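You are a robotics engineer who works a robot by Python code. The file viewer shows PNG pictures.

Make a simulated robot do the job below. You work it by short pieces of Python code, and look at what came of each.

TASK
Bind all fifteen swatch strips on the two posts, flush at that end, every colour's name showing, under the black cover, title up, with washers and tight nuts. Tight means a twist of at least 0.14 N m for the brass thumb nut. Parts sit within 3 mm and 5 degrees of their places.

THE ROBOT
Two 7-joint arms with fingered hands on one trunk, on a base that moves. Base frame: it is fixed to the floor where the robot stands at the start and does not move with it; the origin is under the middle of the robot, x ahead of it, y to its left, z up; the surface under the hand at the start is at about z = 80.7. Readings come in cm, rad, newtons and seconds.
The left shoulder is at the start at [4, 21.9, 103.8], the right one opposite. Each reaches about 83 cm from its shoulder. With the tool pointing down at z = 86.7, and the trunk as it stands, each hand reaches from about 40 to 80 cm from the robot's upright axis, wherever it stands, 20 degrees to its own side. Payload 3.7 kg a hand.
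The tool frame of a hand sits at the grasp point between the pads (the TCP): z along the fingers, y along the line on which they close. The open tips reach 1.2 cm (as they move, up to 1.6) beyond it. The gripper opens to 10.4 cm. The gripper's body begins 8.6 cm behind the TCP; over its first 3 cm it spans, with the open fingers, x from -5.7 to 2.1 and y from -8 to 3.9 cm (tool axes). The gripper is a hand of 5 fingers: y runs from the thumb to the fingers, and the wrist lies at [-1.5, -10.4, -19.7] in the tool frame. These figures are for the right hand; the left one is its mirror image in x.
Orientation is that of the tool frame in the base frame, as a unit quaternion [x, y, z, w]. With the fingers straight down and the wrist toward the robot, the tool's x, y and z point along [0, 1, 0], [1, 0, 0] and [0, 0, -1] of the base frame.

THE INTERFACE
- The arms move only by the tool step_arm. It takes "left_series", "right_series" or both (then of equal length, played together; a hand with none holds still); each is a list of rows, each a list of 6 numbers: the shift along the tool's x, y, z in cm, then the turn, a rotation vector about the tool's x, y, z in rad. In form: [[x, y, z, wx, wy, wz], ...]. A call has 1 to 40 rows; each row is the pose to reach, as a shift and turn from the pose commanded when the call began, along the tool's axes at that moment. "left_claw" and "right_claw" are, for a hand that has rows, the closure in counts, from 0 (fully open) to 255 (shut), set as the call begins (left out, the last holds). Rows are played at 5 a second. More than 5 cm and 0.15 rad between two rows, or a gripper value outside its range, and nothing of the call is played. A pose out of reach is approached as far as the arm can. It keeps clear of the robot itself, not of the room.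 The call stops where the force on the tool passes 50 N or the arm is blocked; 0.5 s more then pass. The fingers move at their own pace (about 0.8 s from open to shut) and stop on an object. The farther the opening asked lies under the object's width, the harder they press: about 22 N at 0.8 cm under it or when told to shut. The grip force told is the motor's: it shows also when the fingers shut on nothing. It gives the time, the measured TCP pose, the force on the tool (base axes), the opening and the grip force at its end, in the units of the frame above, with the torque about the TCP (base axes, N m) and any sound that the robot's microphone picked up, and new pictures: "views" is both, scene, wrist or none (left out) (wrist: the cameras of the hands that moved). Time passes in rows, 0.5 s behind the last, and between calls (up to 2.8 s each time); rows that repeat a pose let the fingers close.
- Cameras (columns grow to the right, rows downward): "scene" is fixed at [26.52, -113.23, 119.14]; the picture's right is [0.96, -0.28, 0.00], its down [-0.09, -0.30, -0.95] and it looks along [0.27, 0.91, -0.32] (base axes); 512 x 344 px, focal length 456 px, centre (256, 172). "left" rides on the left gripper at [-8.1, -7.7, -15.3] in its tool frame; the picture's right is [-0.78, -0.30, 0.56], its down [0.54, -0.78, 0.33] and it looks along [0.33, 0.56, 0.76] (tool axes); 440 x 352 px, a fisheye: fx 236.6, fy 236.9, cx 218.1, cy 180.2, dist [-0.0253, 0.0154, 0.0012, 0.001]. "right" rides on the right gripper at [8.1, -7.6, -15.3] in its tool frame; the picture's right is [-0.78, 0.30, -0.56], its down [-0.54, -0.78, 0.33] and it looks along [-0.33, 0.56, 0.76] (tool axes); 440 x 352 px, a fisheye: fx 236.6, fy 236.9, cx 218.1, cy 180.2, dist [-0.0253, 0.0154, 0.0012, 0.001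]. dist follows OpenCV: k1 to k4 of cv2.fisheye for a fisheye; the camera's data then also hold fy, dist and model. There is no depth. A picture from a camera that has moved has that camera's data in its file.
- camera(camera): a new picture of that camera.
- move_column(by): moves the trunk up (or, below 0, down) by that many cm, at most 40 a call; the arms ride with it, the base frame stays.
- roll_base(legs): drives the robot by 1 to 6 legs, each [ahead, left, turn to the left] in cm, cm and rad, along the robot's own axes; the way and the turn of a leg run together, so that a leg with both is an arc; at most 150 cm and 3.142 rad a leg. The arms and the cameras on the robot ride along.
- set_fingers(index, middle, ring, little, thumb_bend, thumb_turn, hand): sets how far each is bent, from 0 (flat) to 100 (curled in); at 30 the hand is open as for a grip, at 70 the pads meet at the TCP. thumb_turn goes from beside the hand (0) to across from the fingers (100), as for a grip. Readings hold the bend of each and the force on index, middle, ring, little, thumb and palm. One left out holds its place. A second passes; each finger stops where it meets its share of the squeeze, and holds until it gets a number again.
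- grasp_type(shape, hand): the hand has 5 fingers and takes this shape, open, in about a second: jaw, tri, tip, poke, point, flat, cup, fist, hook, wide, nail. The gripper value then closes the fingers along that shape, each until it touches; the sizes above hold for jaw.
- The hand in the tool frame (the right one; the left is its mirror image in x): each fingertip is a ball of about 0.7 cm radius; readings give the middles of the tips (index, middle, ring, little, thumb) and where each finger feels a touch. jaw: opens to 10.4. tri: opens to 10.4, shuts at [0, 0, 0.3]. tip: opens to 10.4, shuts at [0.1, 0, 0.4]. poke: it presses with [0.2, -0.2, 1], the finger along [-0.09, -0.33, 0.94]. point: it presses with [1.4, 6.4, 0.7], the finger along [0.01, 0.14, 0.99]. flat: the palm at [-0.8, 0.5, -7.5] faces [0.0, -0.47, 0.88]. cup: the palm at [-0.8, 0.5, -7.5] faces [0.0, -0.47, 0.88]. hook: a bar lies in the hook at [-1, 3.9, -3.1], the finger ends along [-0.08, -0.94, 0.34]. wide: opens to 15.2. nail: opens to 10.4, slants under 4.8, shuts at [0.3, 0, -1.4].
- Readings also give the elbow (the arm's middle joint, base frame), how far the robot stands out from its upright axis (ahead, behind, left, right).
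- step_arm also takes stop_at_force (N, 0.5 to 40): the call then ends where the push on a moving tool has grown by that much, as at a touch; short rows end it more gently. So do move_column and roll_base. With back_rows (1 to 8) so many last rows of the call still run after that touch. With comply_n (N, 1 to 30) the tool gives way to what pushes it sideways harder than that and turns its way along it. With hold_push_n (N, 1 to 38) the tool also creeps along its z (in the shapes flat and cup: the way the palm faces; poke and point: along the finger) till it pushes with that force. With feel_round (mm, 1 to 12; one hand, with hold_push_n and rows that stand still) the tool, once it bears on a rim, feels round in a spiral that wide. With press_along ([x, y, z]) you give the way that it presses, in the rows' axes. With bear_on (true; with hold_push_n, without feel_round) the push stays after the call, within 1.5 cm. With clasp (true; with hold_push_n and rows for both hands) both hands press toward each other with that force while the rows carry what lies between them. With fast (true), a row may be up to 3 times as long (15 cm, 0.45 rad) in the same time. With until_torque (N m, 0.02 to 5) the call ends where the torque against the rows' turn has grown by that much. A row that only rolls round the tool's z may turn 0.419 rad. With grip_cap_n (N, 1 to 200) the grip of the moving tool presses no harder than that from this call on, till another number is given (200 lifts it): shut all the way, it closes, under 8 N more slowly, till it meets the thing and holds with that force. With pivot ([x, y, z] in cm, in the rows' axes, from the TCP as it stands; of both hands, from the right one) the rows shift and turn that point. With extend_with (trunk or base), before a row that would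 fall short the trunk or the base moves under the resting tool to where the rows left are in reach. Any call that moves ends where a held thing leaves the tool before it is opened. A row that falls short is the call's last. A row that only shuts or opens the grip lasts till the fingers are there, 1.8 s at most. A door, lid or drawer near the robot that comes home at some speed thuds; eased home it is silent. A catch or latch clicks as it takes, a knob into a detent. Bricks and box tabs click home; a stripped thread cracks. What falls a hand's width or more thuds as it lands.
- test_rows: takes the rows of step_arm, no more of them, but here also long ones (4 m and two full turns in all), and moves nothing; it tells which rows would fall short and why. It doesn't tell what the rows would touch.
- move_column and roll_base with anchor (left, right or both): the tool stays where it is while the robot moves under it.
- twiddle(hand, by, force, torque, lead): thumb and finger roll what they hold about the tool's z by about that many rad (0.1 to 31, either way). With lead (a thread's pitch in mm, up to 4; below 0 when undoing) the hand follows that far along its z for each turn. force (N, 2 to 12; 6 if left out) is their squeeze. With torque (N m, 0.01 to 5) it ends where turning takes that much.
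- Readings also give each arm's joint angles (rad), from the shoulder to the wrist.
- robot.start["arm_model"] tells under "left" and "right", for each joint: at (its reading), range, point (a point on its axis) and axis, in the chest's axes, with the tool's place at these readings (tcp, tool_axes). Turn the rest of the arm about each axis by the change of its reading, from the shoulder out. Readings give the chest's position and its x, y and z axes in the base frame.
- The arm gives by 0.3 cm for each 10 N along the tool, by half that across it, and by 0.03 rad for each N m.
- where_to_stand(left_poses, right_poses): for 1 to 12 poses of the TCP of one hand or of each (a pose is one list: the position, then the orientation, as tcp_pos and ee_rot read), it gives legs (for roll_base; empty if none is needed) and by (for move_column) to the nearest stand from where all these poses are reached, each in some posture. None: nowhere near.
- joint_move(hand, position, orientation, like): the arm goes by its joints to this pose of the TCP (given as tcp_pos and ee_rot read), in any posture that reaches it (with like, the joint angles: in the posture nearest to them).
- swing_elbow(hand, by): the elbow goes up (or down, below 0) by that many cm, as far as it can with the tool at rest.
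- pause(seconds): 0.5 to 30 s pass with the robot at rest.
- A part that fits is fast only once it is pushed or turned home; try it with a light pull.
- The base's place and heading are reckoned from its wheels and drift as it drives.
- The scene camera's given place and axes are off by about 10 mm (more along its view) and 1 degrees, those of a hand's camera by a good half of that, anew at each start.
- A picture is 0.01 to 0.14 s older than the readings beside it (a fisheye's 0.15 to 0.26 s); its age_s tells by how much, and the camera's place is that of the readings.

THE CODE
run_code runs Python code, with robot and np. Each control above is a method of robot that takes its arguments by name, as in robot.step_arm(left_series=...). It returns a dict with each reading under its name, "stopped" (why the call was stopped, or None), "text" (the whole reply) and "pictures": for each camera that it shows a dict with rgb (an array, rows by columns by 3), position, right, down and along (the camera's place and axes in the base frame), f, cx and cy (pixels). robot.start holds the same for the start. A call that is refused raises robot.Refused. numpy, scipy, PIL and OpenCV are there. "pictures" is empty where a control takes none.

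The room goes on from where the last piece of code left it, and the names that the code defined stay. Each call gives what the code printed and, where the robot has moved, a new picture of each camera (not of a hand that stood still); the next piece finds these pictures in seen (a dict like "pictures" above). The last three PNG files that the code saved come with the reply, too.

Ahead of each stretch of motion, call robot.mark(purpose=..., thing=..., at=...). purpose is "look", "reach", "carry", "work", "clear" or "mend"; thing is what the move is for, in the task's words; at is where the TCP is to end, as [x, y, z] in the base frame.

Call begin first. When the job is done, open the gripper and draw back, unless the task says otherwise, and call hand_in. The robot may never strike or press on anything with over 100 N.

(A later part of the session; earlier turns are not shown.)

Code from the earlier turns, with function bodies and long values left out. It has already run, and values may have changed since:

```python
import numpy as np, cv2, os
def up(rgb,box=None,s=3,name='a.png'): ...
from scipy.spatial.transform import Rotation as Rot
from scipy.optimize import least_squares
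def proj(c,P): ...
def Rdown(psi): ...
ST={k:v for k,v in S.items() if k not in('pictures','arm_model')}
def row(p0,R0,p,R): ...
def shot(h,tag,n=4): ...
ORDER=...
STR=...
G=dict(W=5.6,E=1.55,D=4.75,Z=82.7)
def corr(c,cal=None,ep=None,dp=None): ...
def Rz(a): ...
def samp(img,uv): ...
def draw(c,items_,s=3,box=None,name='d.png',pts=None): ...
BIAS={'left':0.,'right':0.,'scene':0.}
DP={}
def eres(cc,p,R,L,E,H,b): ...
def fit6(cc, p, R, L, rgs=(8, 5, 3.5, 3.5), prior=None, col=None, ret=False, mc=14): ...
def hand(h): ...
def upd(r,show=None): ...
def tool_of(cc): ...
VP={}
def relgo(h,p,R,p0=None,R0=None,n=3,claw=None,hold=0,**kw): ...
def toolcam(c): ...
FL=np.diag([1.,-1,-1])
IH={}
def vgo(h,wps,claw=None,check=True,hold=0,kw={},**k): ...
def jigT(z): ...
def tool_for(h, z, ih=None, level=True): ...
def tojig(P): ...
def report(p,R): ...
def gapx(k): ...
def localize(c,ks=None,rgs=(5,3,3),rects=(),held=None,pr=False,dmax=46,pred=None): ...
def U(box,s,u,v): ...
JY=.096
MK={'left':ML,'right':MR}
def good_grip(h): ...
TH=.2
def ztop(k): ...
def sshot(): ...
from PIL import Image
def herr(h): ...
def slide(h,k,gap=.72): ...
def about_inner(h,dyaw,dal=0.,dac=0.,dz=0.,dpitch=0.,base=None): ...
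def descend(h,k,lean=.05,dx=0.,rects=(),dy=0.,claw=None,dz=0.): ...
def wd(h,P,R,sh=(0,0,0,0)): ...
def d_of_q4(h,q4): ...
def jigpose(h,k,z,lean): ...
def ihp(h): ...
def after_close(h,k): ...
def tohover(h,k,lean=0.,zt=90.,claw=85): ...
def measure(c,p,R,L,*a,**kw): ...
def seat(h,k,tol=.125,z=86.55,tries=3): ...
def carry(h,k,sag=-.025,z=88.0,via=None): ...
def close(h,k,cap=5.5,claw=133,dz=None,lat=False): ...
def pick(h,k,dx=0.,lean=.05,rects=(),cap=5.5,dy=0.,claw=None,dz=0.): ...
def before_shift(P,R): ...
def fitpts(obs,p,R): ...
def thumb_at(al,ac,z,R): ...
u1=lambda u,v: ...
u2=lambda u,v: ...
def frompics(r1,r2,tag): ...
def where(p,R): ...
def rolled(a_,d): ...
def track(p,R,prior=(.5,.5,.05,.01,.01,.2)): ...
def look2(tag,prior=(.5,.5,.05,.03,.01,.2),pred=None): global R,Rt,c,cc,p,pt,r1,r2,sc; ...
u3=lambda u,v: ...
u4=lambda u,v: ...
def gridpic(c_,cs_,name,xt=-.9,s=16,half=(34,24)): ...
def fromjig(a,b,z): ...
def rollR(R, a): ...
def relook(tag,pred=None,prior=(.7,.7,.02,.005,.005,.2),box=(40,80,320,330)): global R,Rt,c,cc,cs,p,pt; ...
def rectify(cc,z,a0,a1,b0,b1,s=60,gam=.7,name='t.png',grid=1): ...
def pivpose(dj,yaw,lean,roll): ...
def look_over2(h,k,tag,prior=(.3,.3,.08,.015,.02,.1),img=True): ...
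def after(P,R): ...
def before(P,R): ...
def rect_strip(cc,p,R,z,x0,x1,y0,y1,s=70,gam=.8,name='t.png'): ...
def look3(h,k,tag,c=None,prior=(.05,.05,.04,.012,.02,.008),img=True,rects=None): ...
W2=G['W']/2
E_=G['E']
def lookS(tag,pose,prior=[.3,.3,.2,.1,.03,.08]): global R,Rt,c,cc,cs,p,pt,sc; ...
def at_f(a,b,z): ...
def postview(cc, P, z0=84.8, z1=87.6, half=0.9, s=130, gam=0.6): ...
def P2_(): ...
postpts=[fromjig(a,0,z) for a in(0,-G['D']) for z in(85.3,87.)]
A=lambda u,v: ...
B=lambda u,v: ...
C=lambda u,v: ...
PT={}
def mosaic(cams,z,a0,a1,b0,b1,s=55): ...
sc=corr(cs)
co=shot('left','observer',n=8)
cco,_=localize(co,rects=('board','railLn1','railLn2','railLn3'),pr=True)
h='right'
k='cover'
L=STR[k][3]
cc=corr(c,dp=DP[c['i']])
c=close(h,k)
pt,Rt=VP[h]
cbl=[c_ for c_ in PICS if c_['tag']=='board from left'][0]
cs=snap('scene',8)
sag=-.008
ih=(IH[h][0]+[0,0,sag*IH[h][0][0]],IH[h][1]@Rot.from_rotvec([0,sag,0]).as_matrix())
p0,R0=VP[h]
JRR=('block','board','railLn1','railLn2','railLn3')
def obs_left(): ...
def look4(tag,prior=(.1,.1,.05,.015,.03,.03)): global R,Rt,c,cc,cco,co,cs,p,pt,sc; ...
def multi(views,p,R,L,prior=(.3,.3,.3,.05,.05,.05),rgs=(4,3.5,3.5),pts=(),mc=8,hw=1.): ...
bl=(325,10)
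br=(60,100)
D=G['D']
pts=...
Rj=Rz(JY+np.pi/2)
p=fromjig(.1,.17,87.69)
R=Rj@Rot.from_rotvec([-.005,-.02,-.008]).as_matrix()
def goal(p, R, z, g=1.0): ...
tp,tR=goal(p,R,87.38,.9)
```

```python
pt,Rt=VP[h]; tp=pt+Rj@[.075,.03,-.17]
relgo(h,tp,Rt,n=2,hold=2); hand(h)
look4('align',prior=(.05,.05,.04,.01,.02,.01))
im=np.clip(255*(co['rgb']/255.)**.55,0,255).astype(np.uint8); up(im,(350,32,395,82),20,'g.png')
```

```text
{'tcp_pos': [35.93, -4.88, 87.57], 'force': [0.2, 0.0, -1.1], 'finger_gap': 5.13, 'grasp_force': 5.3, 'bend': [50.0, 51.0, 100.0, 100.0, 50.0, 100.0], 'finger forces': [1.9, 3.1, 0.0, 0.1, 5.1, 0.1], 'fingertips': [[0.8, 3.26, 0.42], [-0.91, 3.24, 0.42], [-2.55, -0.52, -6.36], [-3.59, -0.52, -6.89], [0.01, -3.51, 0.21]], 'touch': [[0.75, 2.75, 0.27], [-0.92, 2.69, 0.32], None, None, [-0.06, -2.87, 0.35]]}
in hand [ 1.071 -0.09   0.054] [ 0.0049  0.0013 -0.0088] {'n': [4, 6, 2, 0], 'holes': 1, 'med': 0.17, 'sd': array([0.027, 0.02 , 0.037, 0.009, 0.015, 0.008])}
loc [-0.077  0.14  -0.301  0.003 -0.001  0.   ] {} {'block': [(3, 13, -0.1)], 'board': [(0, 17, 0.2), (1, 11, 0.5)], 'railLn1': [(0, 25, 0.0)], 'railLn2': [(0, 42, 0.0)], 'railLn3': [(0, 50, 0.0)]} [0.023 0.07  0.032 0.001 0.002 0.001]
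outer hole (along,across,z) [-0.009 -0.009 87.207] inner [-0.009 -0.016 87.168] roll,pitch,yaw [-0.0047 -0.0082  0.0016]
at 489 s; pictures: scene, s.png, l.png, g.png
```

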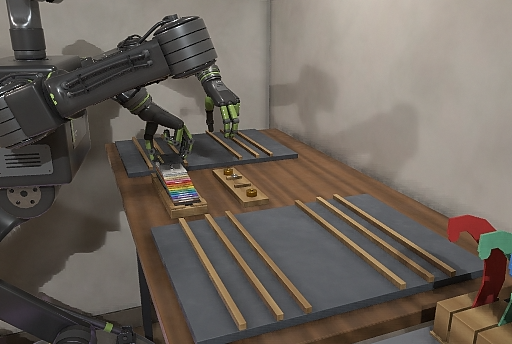

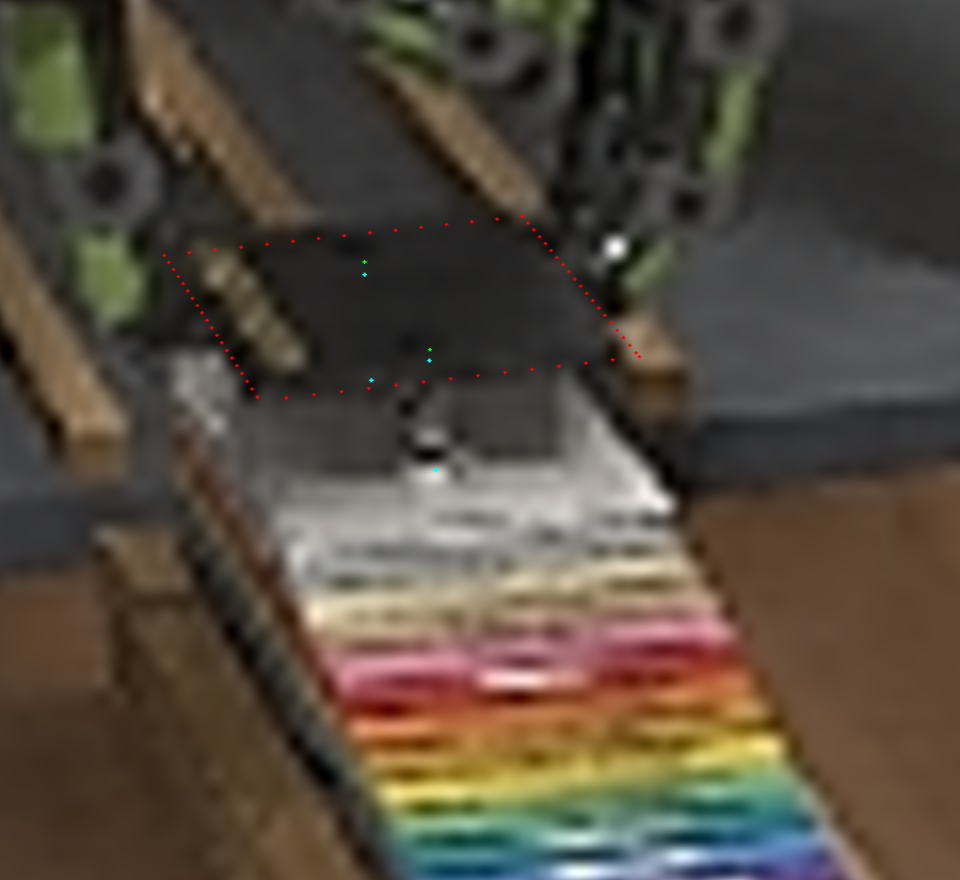

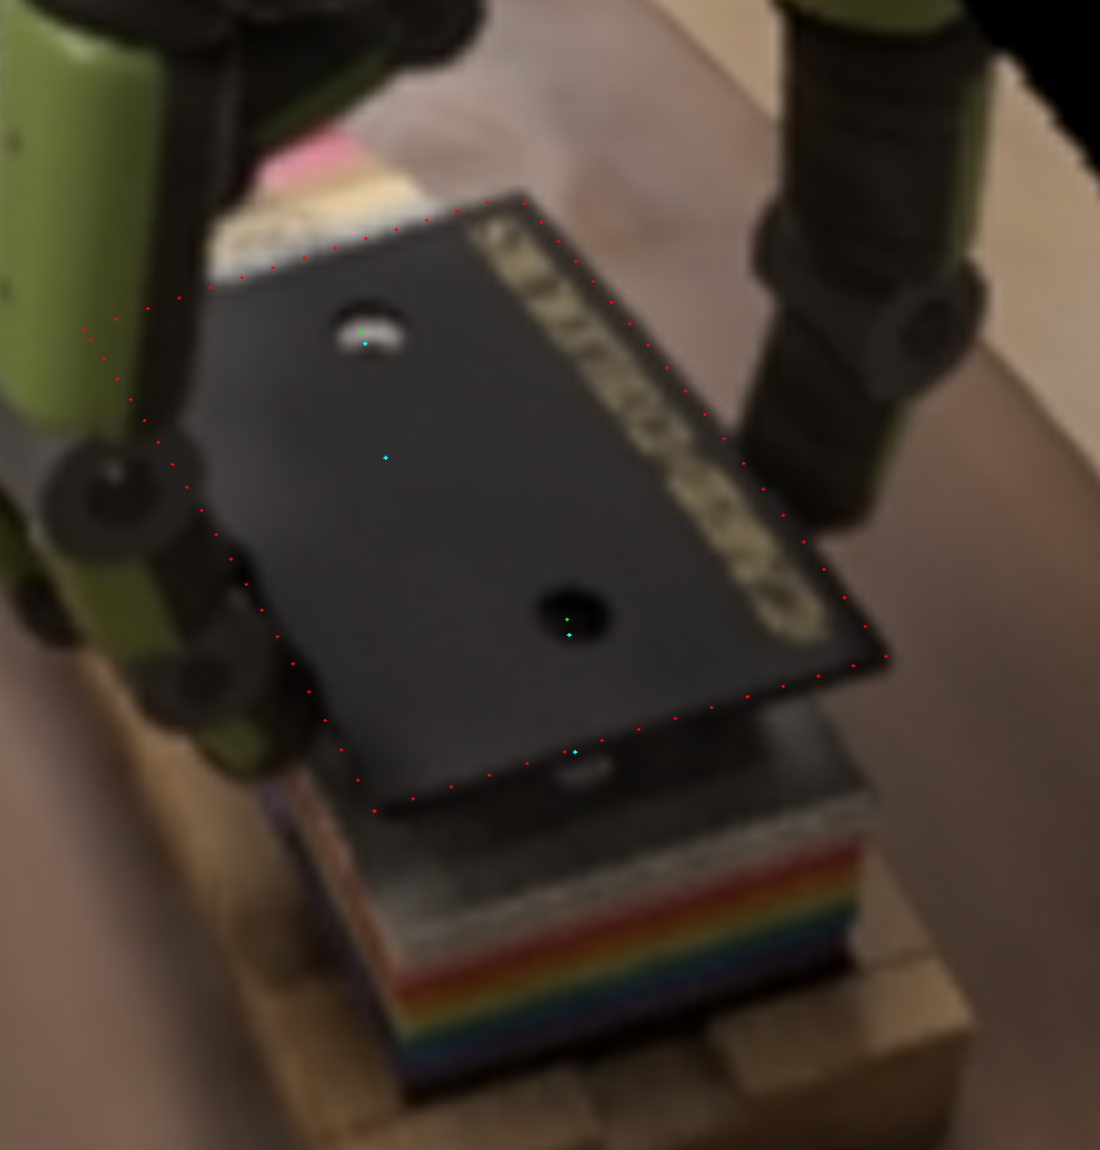

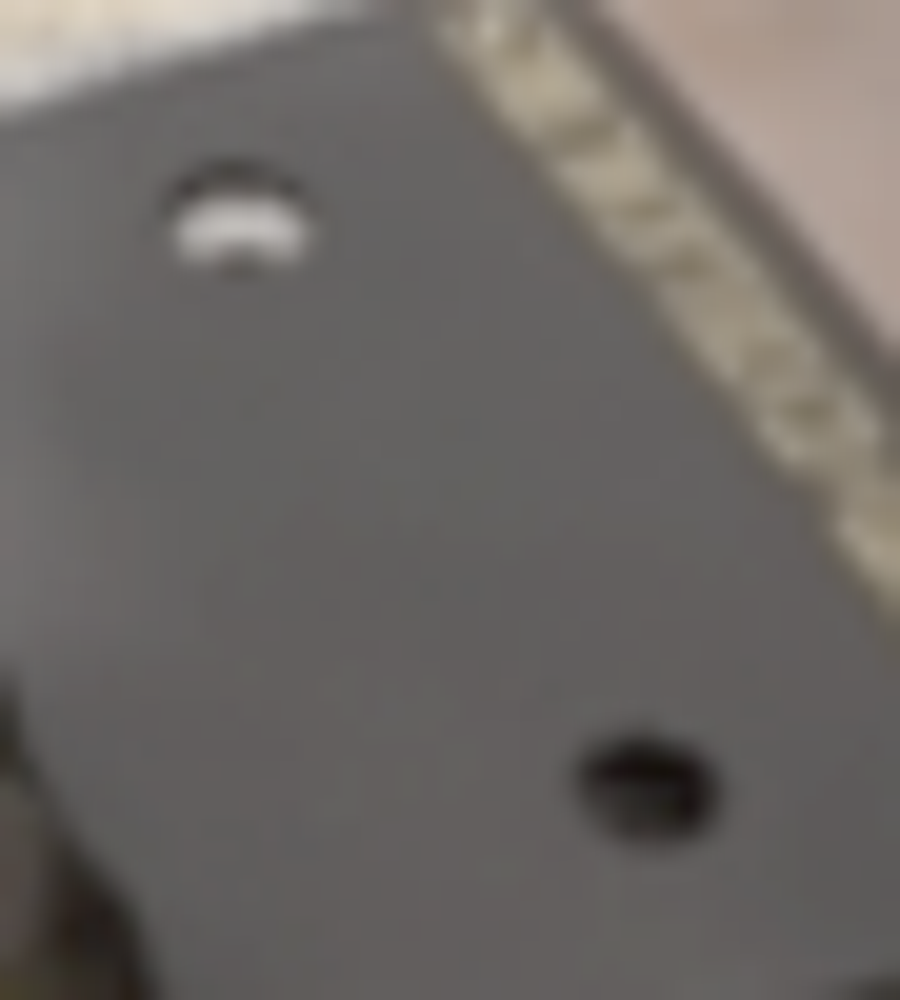

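```python
pt,Rt=VP[h]
rows=[row(pt,Rt,pt+Rj@[0,-.02,-z_],Rt) for z_ in(.1,.25,.45,.7,.95,.95)]
upd(robot.step_arm(right_series=rows,stop_at_force=3)); VP[h]=(pt+[0,0,-.95],Rt); hand(h)
look4('on posts',prior=(.05,.05,.04,.01,.02,.01))
```

```text
{'tcp_pos': [35.95, -4.86, 86.5], 'force': [0.7, 1.0, 2.1], 'finger_gap': 4.63, 'grasp_force': 1.8, 'bend': [52.0, 54.0, 100.0, 100.0, 52.0, 100.0], 'finger forces': [0.1, 0.0, 0.0, 0.0, 0.1, 0.0], 'fingertips': [[0.8, 3.03, 0.41], [-0.93, 2.87, 0.37], [-2.5, -0.5, -6.33], [-3.73, -0.64, -6.83], [-0.05, -3.05, 0.28]]}
in hand [ 1.275 -0.21   0.062] [ 0.003   0.0053 -0.0116] {'n': [1, 0, 4, 0], 'holes': 1, 'med': 0.35, 'sd': array([0.03 , 0.033, 0.042, 0.01 , 0.021, 0.008])}
loc [-0.231  0.057 -0.129  0.002  0.002 -0.001] {} {'block': [(3, 8, -0.0)], 'board': [(0, 17, 0.2), (1, 10, 0.5)], 'railLn1': [(0, 25, -0.1)], 'railLn2': [(0, 41, 0.0)], 'railLn3': [(0, 49, 0.1)]} [0.023 0.072 0.031 0.001 0.002 0.001]
outer hole (along,across,z) [ 0.149  0.127 86.287] inner [ 0.15   0.126 86.263] roll,pitch,yaw [-0.0066 -0.0049  0.0002]
at 491 s; pictures: scene, right, r.png, s.png, l.png
```

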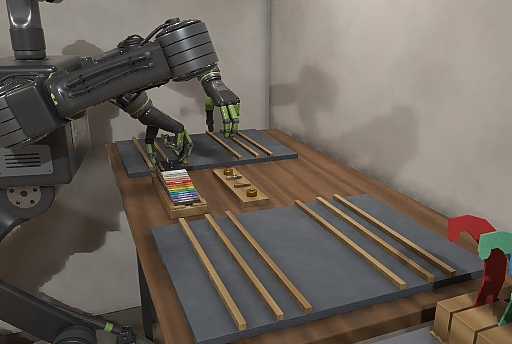

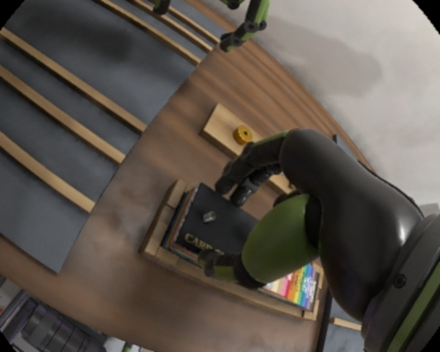

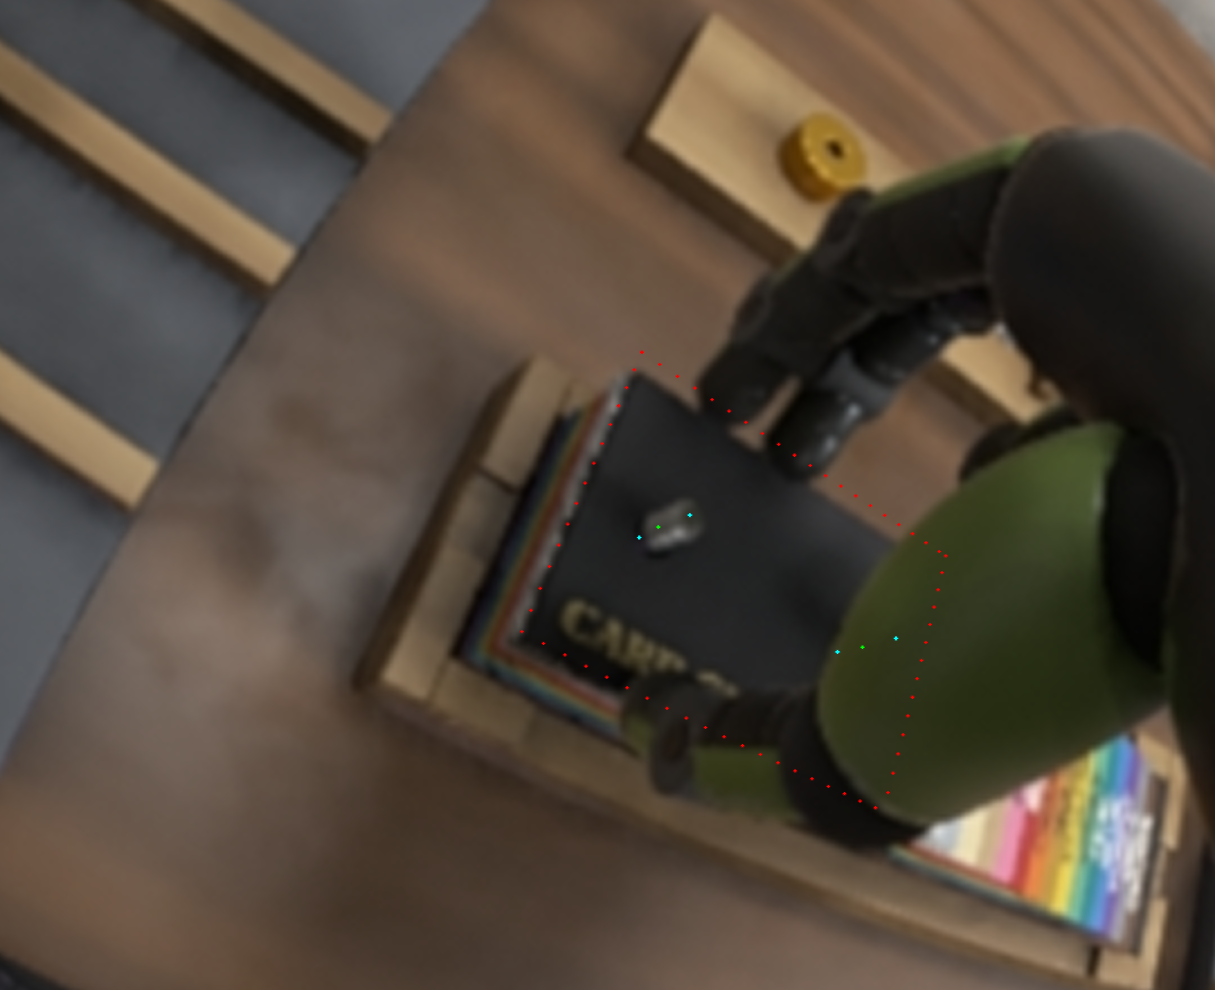

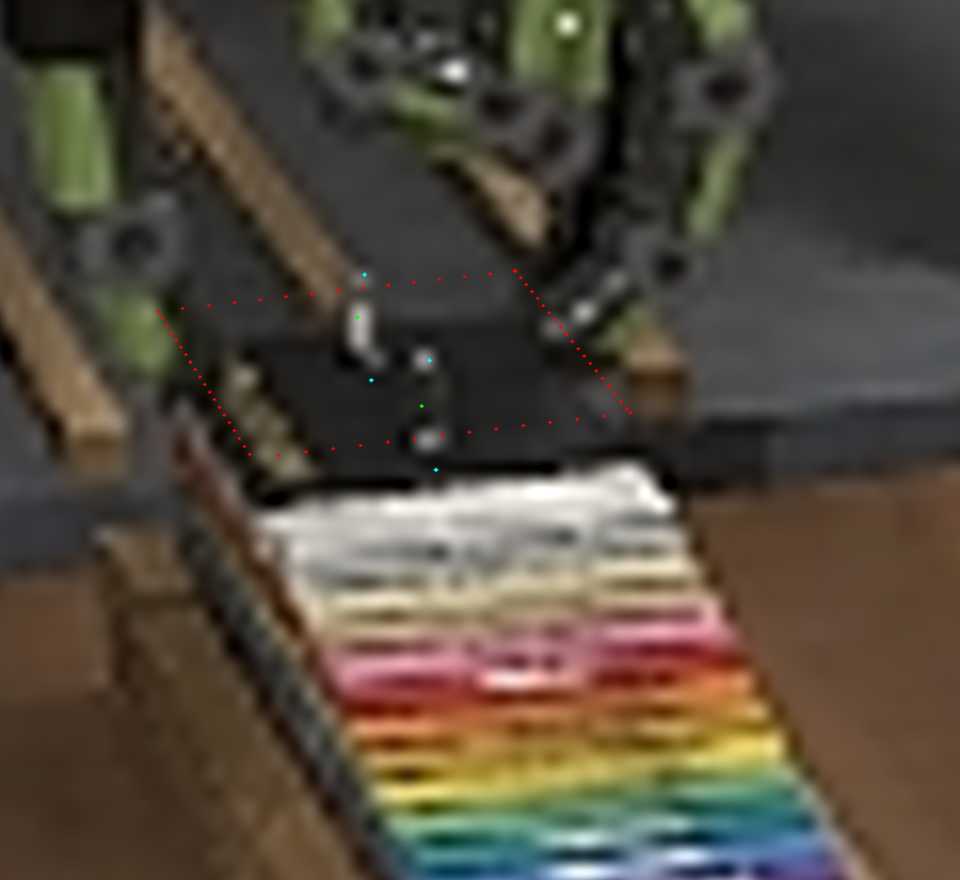

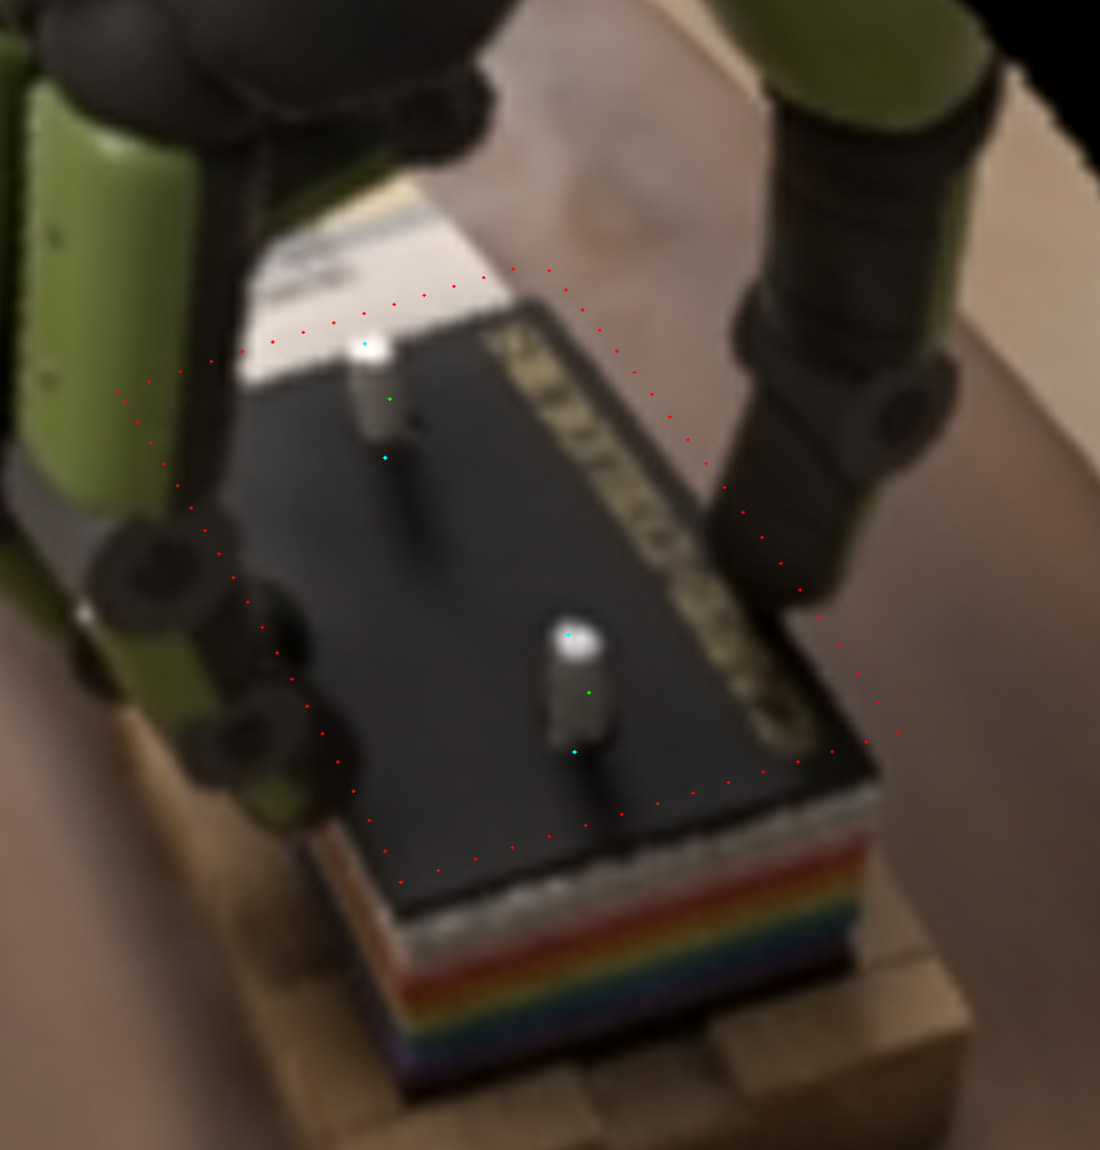

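```python
cb=corr(cbl,dp=DP[cbl['i']]); strips=[]
for kk in ORDER[:15]:
    Lk=STR[kk][3]; zk=ztop(kk)+TH-.08; a1=1.5-Lk
    im=rectify(cb,zk,a1-.2,a1+.6,-3.6,3.6,s=110,name=None,gam=.9,grid=100)
    for b in(-2.79,2.79): cv2.line(im,(int((3.6-b)*110),0),(int((3.6-b)*110),25),(0,255,255),1)
    cv2.line(im,(0,int(.6*110)),(60,int(.6*110)),(0,255,255),1); cv2.line(im,(730,int(.6*110)),(790,int(.6*110)),(0,255,255),1)
    strips.append(im[:80])
Image.fromarray(np.vstack(strips[::-1])).save('t.png')
```

```text
at 491 s; pictures: t.png
```

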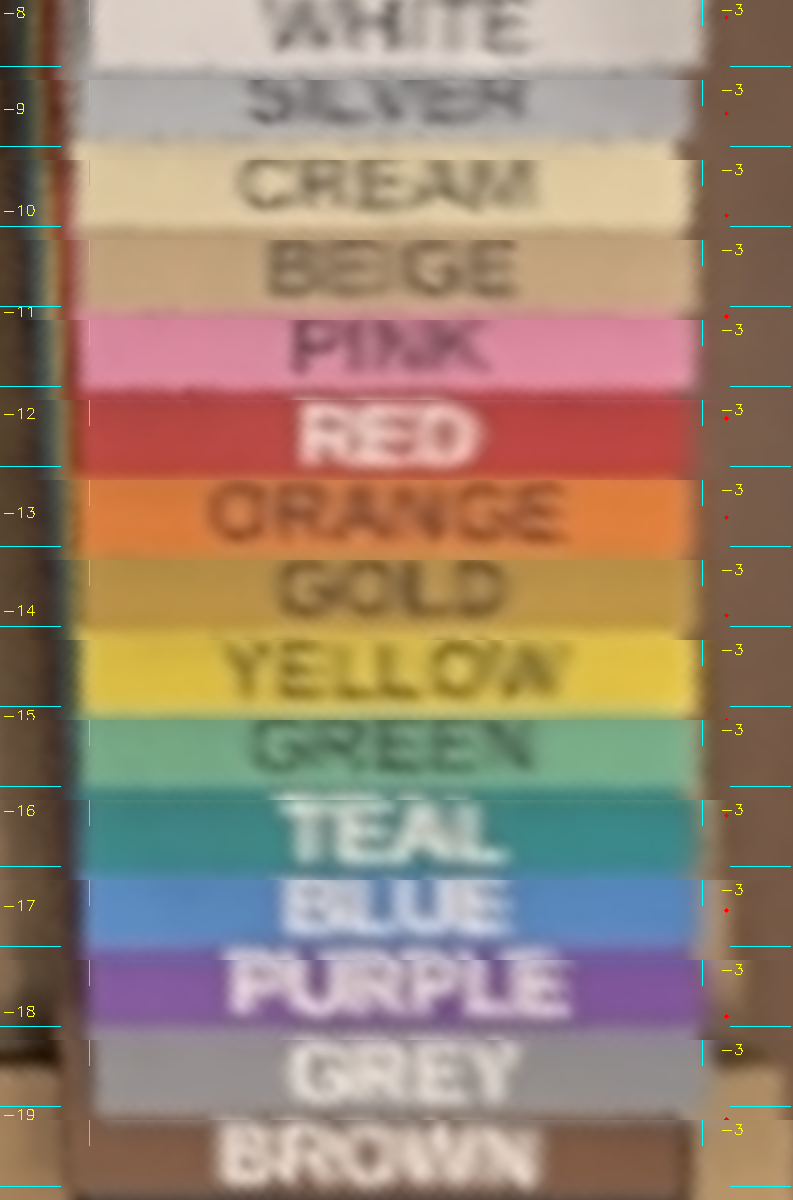

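```python
W1=fromjig(-6.52,-14.97,82.37); W2p=fromjig(-11.03,-15.05,81.58); Rw=Rdown(JY)
pt,Rt=VP[h]
robot.mark(purpose='reach',thing='washer',at=[float(W1[0]),float(W1[1]),82.0])
vgo(h,[((pt[0],pt[1],90.),Rt),(np.r_[W1[:2],89.]-Rw@[.3,0,0],Rw),(np.r_[W1[:2],86.]-Rw@[.3,0,0],Rw)],v=3.2,claw=85,smooth=.8)
upd(robot.grasp_type(shape='nail',hand='right')); hand(h)
upd(robot.step_arm(right_series=[[0,0,z_,0,0,0] for z_ in(.2,.6,1.1,1.6,2.,2.3,2.4,2.4,2.4)],right_claw=186,grip_cap_n=200)); VP[h]=(VP[h][0]-[0,0,2.4],Rw); hand(h)
c=shot(h,'nail over w1',n=8); c['mask']=MK[h]['pre']|MK[h]['grip']; cs=sshot(); sc=corr(cs); co,cco=obs_left()
up(np.clip(255*(c['rgb']/255.)**.75,0,255).astype(np.uint8),(120,110,330,310),5.5,'r.png'); up(np.clip(255*(co['rgb']/255.)**.75,0,255).astype(np.uint8),(190,10,340,150),7,'l.png'); up(cs['rgb'],(190,125,275,205),13,'s.png')
```

```text
right t 493.2 p [51.28 -9.22 86.24] psi 0.1004 tilt [-0.007 -0.002] F [-0.1, 0.4, -0.5] gap 6.69 grip 0.1 q [ 1.83  0.41 -1.74  2.02 -2.05  1.33 -1.63] chest z 103.2
{'tcp_pos': [51.27, -9.19, 86.26], 'force': [0.4, 0.3, -0.3], 'finger_gap': 9.22, 'grasp_force': 0.0, 'bend': [31.0, 90.0, 95.0, 96.0, 34.0, 98.0], 'finger forces': [0.0, 0.0, 0.0, 0.1, 0.0, 0.0], 'fingertips': [[0.09, 5.79, 0.22], [-0.94, -0.39, -4.18], [-2.56, -0.65, -5.53], [-3.6, -0.81, -6.21], [-0.03, -5.85, 0.21]]}
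{'tcp_pos': [51.28, -9.19, 83.87], 'force': [0.0, 0.9, 0.2], 'finger_gap': 2.77, 'grasp_force': 0.0, 'bend': [71.0, 93.0, 95.0, 96.0, 50.0, 100.0], 'finger forces': [0.1, 0.1, 0.0, 0.0, 0.0, 0.1], 'fingertips': [[0.19, 2.07, -1.38], [-0.96, -0.47, -4.76], [-2.56, -0.65, -5.53], [-3.6, -0.81, -6.21], [0.18, -2.18, -1.59]]}
at 496 s; pictures: scene, right, r.png, l.png, s.png
```

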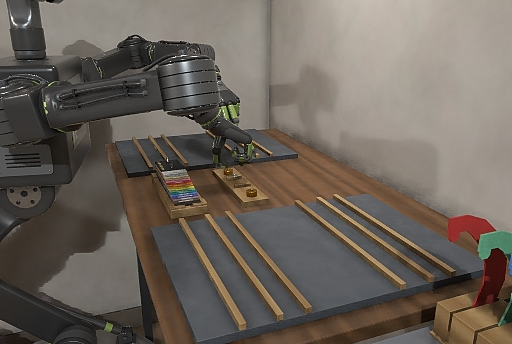

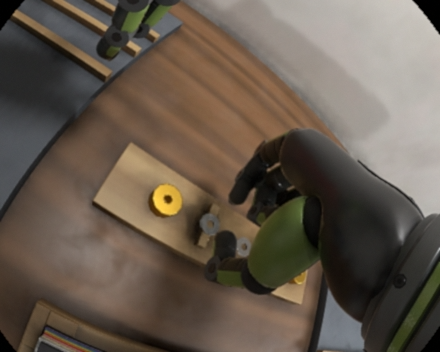

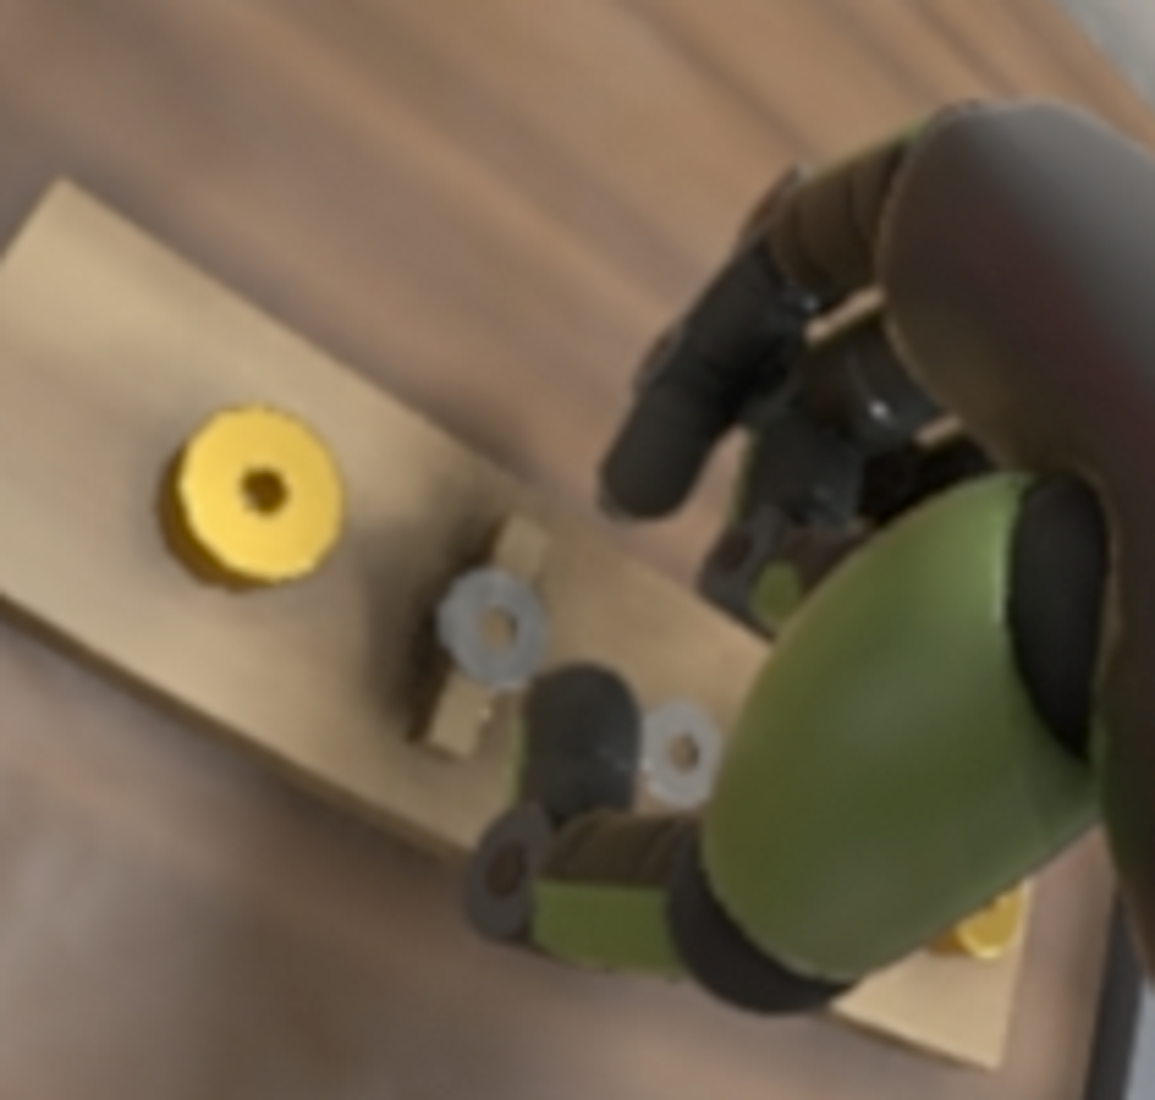

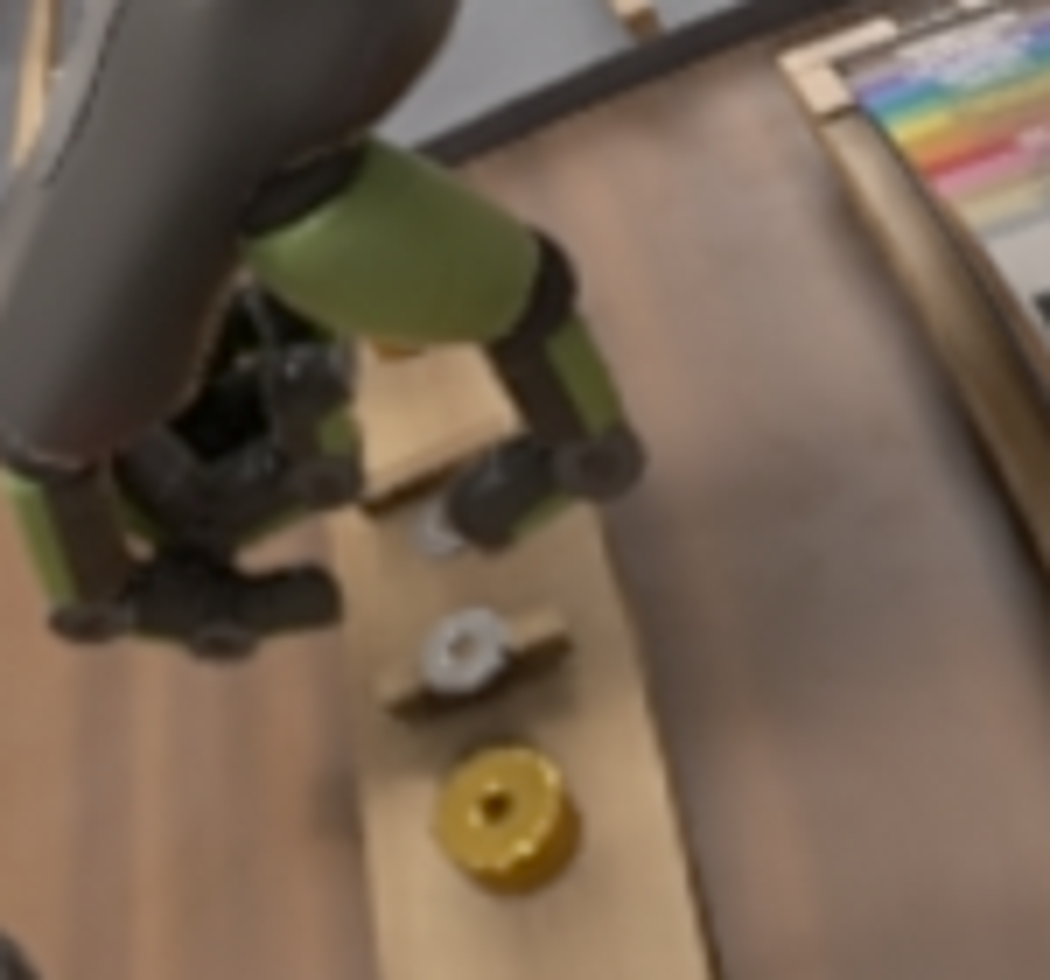

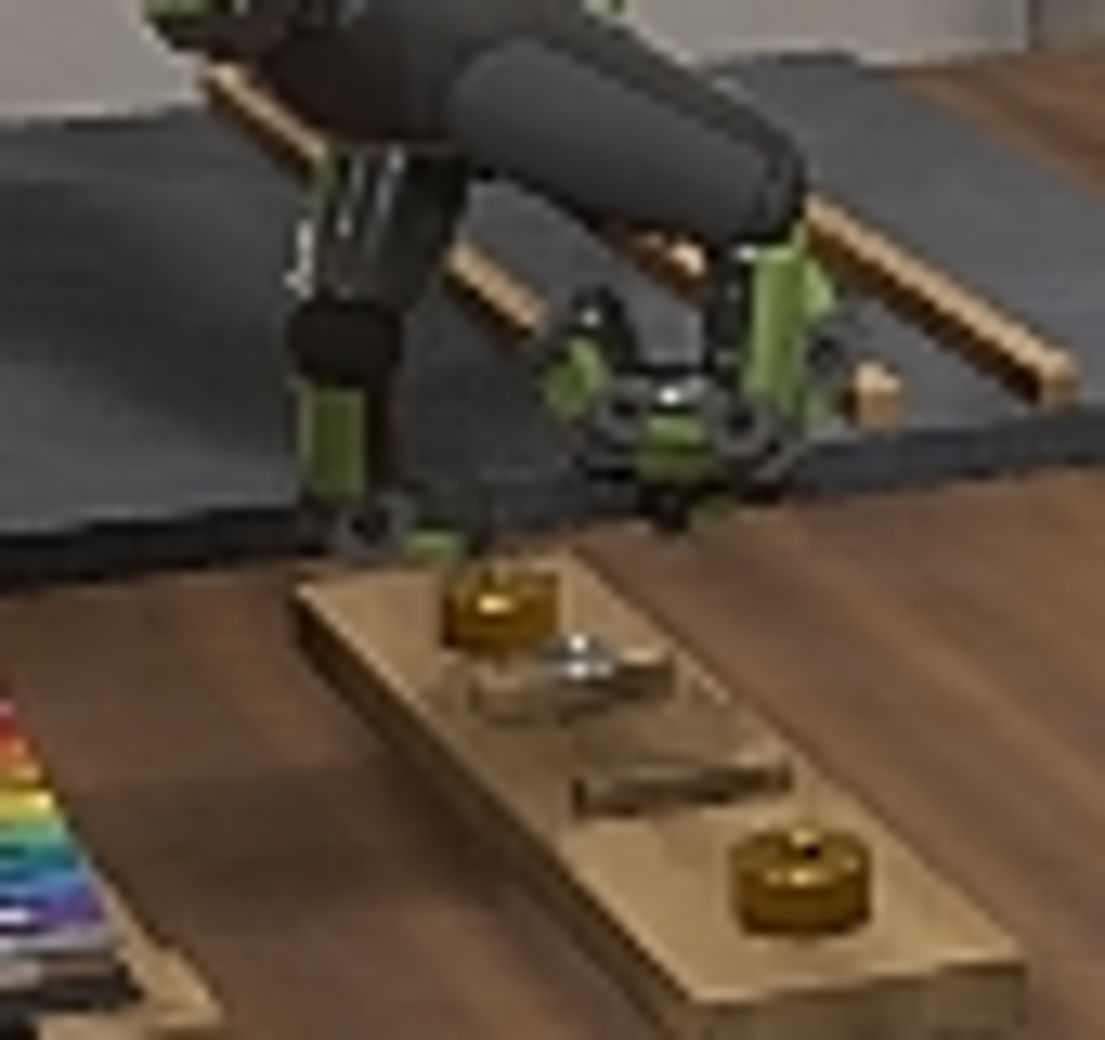

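```python
def circ(cc,P,r,rg=.3,angs=None,pr=True,col=None,ref=None):
    # centre of a level circle of radius r near P, by radial edges; returns centre, radius
    P=np.array(P,float); angs=np.arange(0,2*np.pi,.2) if angs is None else angs; rr=r
    for it in range(3):
        s=np.arange(-rg,rg+.001,.02); pts=[]
        for a in angs:
            d=np.array([np.cos(a),np.sin(a),0]); v=samp(cc['rgb'],proj(cc,P+np.outer(r+s,d)))
            f=v@np.array(col if col is not None else [-1,0,1.]); g=f[:-6]-f[6:]; j=g.argmax()
            if 0<j<len(g)-1 and g[j]>5:
                w=np.clip(g-.6*g[j],0,None)*(np.abs(np.arange(len(g))-j)<8); pts.append(P+d*(r+(w*s[3:-3]).sum()/w.sum()))
        pts=np.array(pts); o=least_squares(lambda x:np.r_[np.hypot(*(pts[:,:2]-x[:2]).T)-x[2],(x[2]-r)*.5],[P[0],P[1],r],loss='cauchy',f_scale=.03); P[:2]=o.x[:2]; rr=o.x[2]; rg=min(rg,.24)
    if pr: print('circle',np.round(tojig(P),3),'r',round(rr,3),'n',len(pts),'med',round(float(np.median(np.abs(o.fun))),3))
    return P,rr
def locR(c,pr=True,rects=('block','board','railLn1','railLn2','railLn3'),pred=None):
    c['mask']=MK['right']['pre']|MK['right']['grip']|NM; cc,_=localize(c,rects=rects,pr=pr,pred=pred); VP['right']=tool_of(cc); return cc
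NM=np.zeros((352,440),np.uint8); cv2.fillPoly(NM,[np.array([(200,262),(210,228),(226,222),(226,190),(255,140),(300,130),(300,300),(210,292)])],1); NM=NM>0
cc=locR(c); pt,Rt=VP[h]; print(tojig(pt),np.round(Rot.from_matrix(Rw.T@Rt).as_rotvec(),4))
Pw,_=circ(cc,W1,.9); circ(cc,W2p,.9); circ(cco,W1,.9); N1,_=circ(cc,PT['nut1'],1.2,col=[1,.5,-1.5]); circ(cco,PT['nut1'],1.2,col=[1,.5,-1.5])
tips=np.array(ST[h+'_fingertips']); print([np.round(tojig(pt+Rt@t),2) for t in tips[[0,4]]])
rectify(cc,82.37,-9,0,-19,-11,s=110)
```

```text
loc [-0.107  0.138 -0.212  0.001  0.    -0.001] {} {'block': [(2, 5, 0.1)], 'board': [(0, 20, -0.1), (1, 6, -0.1), (2, 16, 0.2), (3, 13, -0.2)]} [0.02  0.013 0.028 0.002 0.002 0.001]
[ -6.68413457 -14.98406049  83.58606222] [-0.0017 -0.0076 -0.0037]
circle [ -6.484 -14.976  82.37 ] r 0.918 n 23 med 0.018
circle [-10.932 -15.06   81.58 ] r 0.903 n 24 med 0.015
circle [ -6.577 -14.994  82.37 ] r 0.907 n 22 med 0.029
circle [ -2.339 -14.795  82.61 ] r 1.198 n 32 med 0.007
circle [ -2.331 -14.76   82.61 ] r 1.212 n 32 med 0.022
[array([ -6.48, -17.05,  84.97]), array([ -6.5 , -12.8 ,  85.17])]
at 496 s; pictures: t.png
```

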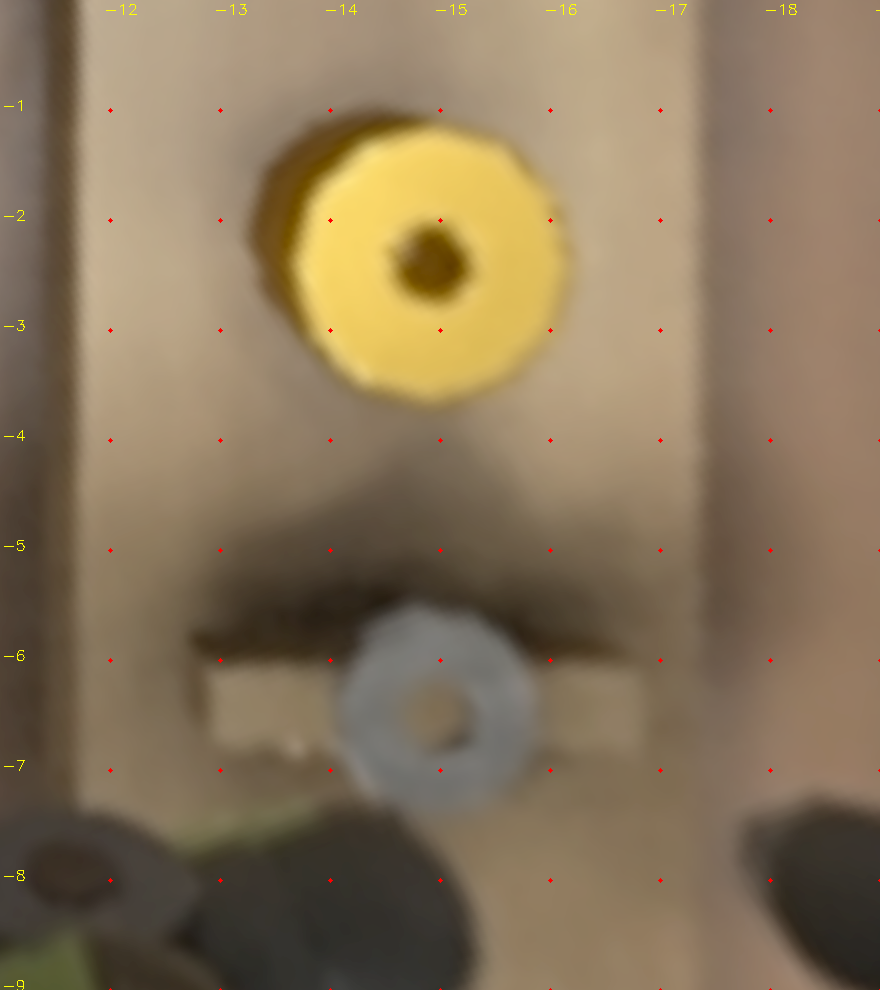

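```python
W1=fromjig(-6.51,-14.98,82.37); mid=(tips[0]+tips[4])/2
tg=np.r_[W1[:2],0]-Rw@mid*[1,1,0]; tg[2]=81.1; print(tg-pt)
rows=[row(pt,Rt,[tg[0],tg[1],z_],Rw) for z_ in(83.2,82.6,82.1,81.8,81.6,81.45,81.3,81.15,81.0)]
upd(robot.step_arm(right_series=rows,right_claw=197,stop_at_force=2.5)); hand(h)
def lookN(tag,bl=(200,30,320,140),bs=(200,140,275,205),P=None):
    global c,cc,cs,sc,co,cco,pt,Rt,tips
    c=shot(h,tag,n=6); cs=sshot(); sc=corr(cs); co,cco=obs_left(); cc=locR(c); pt,Rt=VP[h]; tips=np.array(ST[h+'_fingertips'])
    print('tcp jig',np.round(tojig(pt),2),'tilt',np.round(Rot.from_matrix(Rw.T@Rt).as_rotvec(),4),'tips',[np.round(tojig(pt+Rt@t),2).tolist() for t in tips[[0,4]]])
    t=ST.get(h+'_touch')
    if t: print('touch jig',[None if q is None else np.round(tojig(pt+Rt@np.array(q)),2).tolist() for q in t])
    g=lambda x:dict(x,rgb=np.clip(255*(x['rgb']/255.)**.7,0,255).astype(np.uint8))
    draw(g(cc),[],s=8,box=(165,160,295,290),name='r.png',pts=P); draw(g(cco),[],s=1000/(bl[2]-bl[0]),box=bl,name='l.png',pts=P); draw(sc,[],s=1000/(bs[2]-bs[0]),box=bs,name='s.png',pts=P)
lookN('nails at w1',P=[W1])
```

```text
[ 0.05174644 -0.00593271 -2.48606222]
STOPPED: stopped in row 9 (right hand): the force on the tool changed by as much as was asked; the commanded pose now lies on the row's line, as far along as the tool got
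{'tcp_pos': [51.39, -9.02, 81.47], 'force': [-0.2, -0.9, 1.3], 'finger_gap': 2.28, 'grasp_force': 0.0, 'bend': [72.0, 93.0, 95.0, 96.0, 50.0, 100.0], 'finger forces': [1.3, 0.1, 0.0, 0.1, 0.1, 0.0], 'fingertips': [[0.31, 1.88, -1.44], [-0.9, -0.37, -4.74], [-2.56, -0.65, -5.53], [-3.6, -0.81, -6.21], [0.17, -2.02, -1.61]], 'touch': [[0.65, 1.36, -0.69], None, None, None, None]}
loc [-0.274  0.13  -0.119  0.001  0.001 -0.   ] {} {'block': [(0, 4, -2.2)], 'board': [(0, 16, -0.0), (1, 18, -0.1), (2, 16, 0.2), (3, 5, -0.3)]} [0.015 0.01  0.024 0.002 0.002 0.001]
tcp jig [ -6.63 -15.02  81.29] tilt [-0.0032  0.0006 -0.0034] tips [[-6.31, -16.89, 82.73], [-6.47, -12.99, 82.89]]
touch jig [[-5.98, -16.37, 81.98], None, None, None, None]
at 499 s; pictures: scene, right, r.png, l.png, s.png
```

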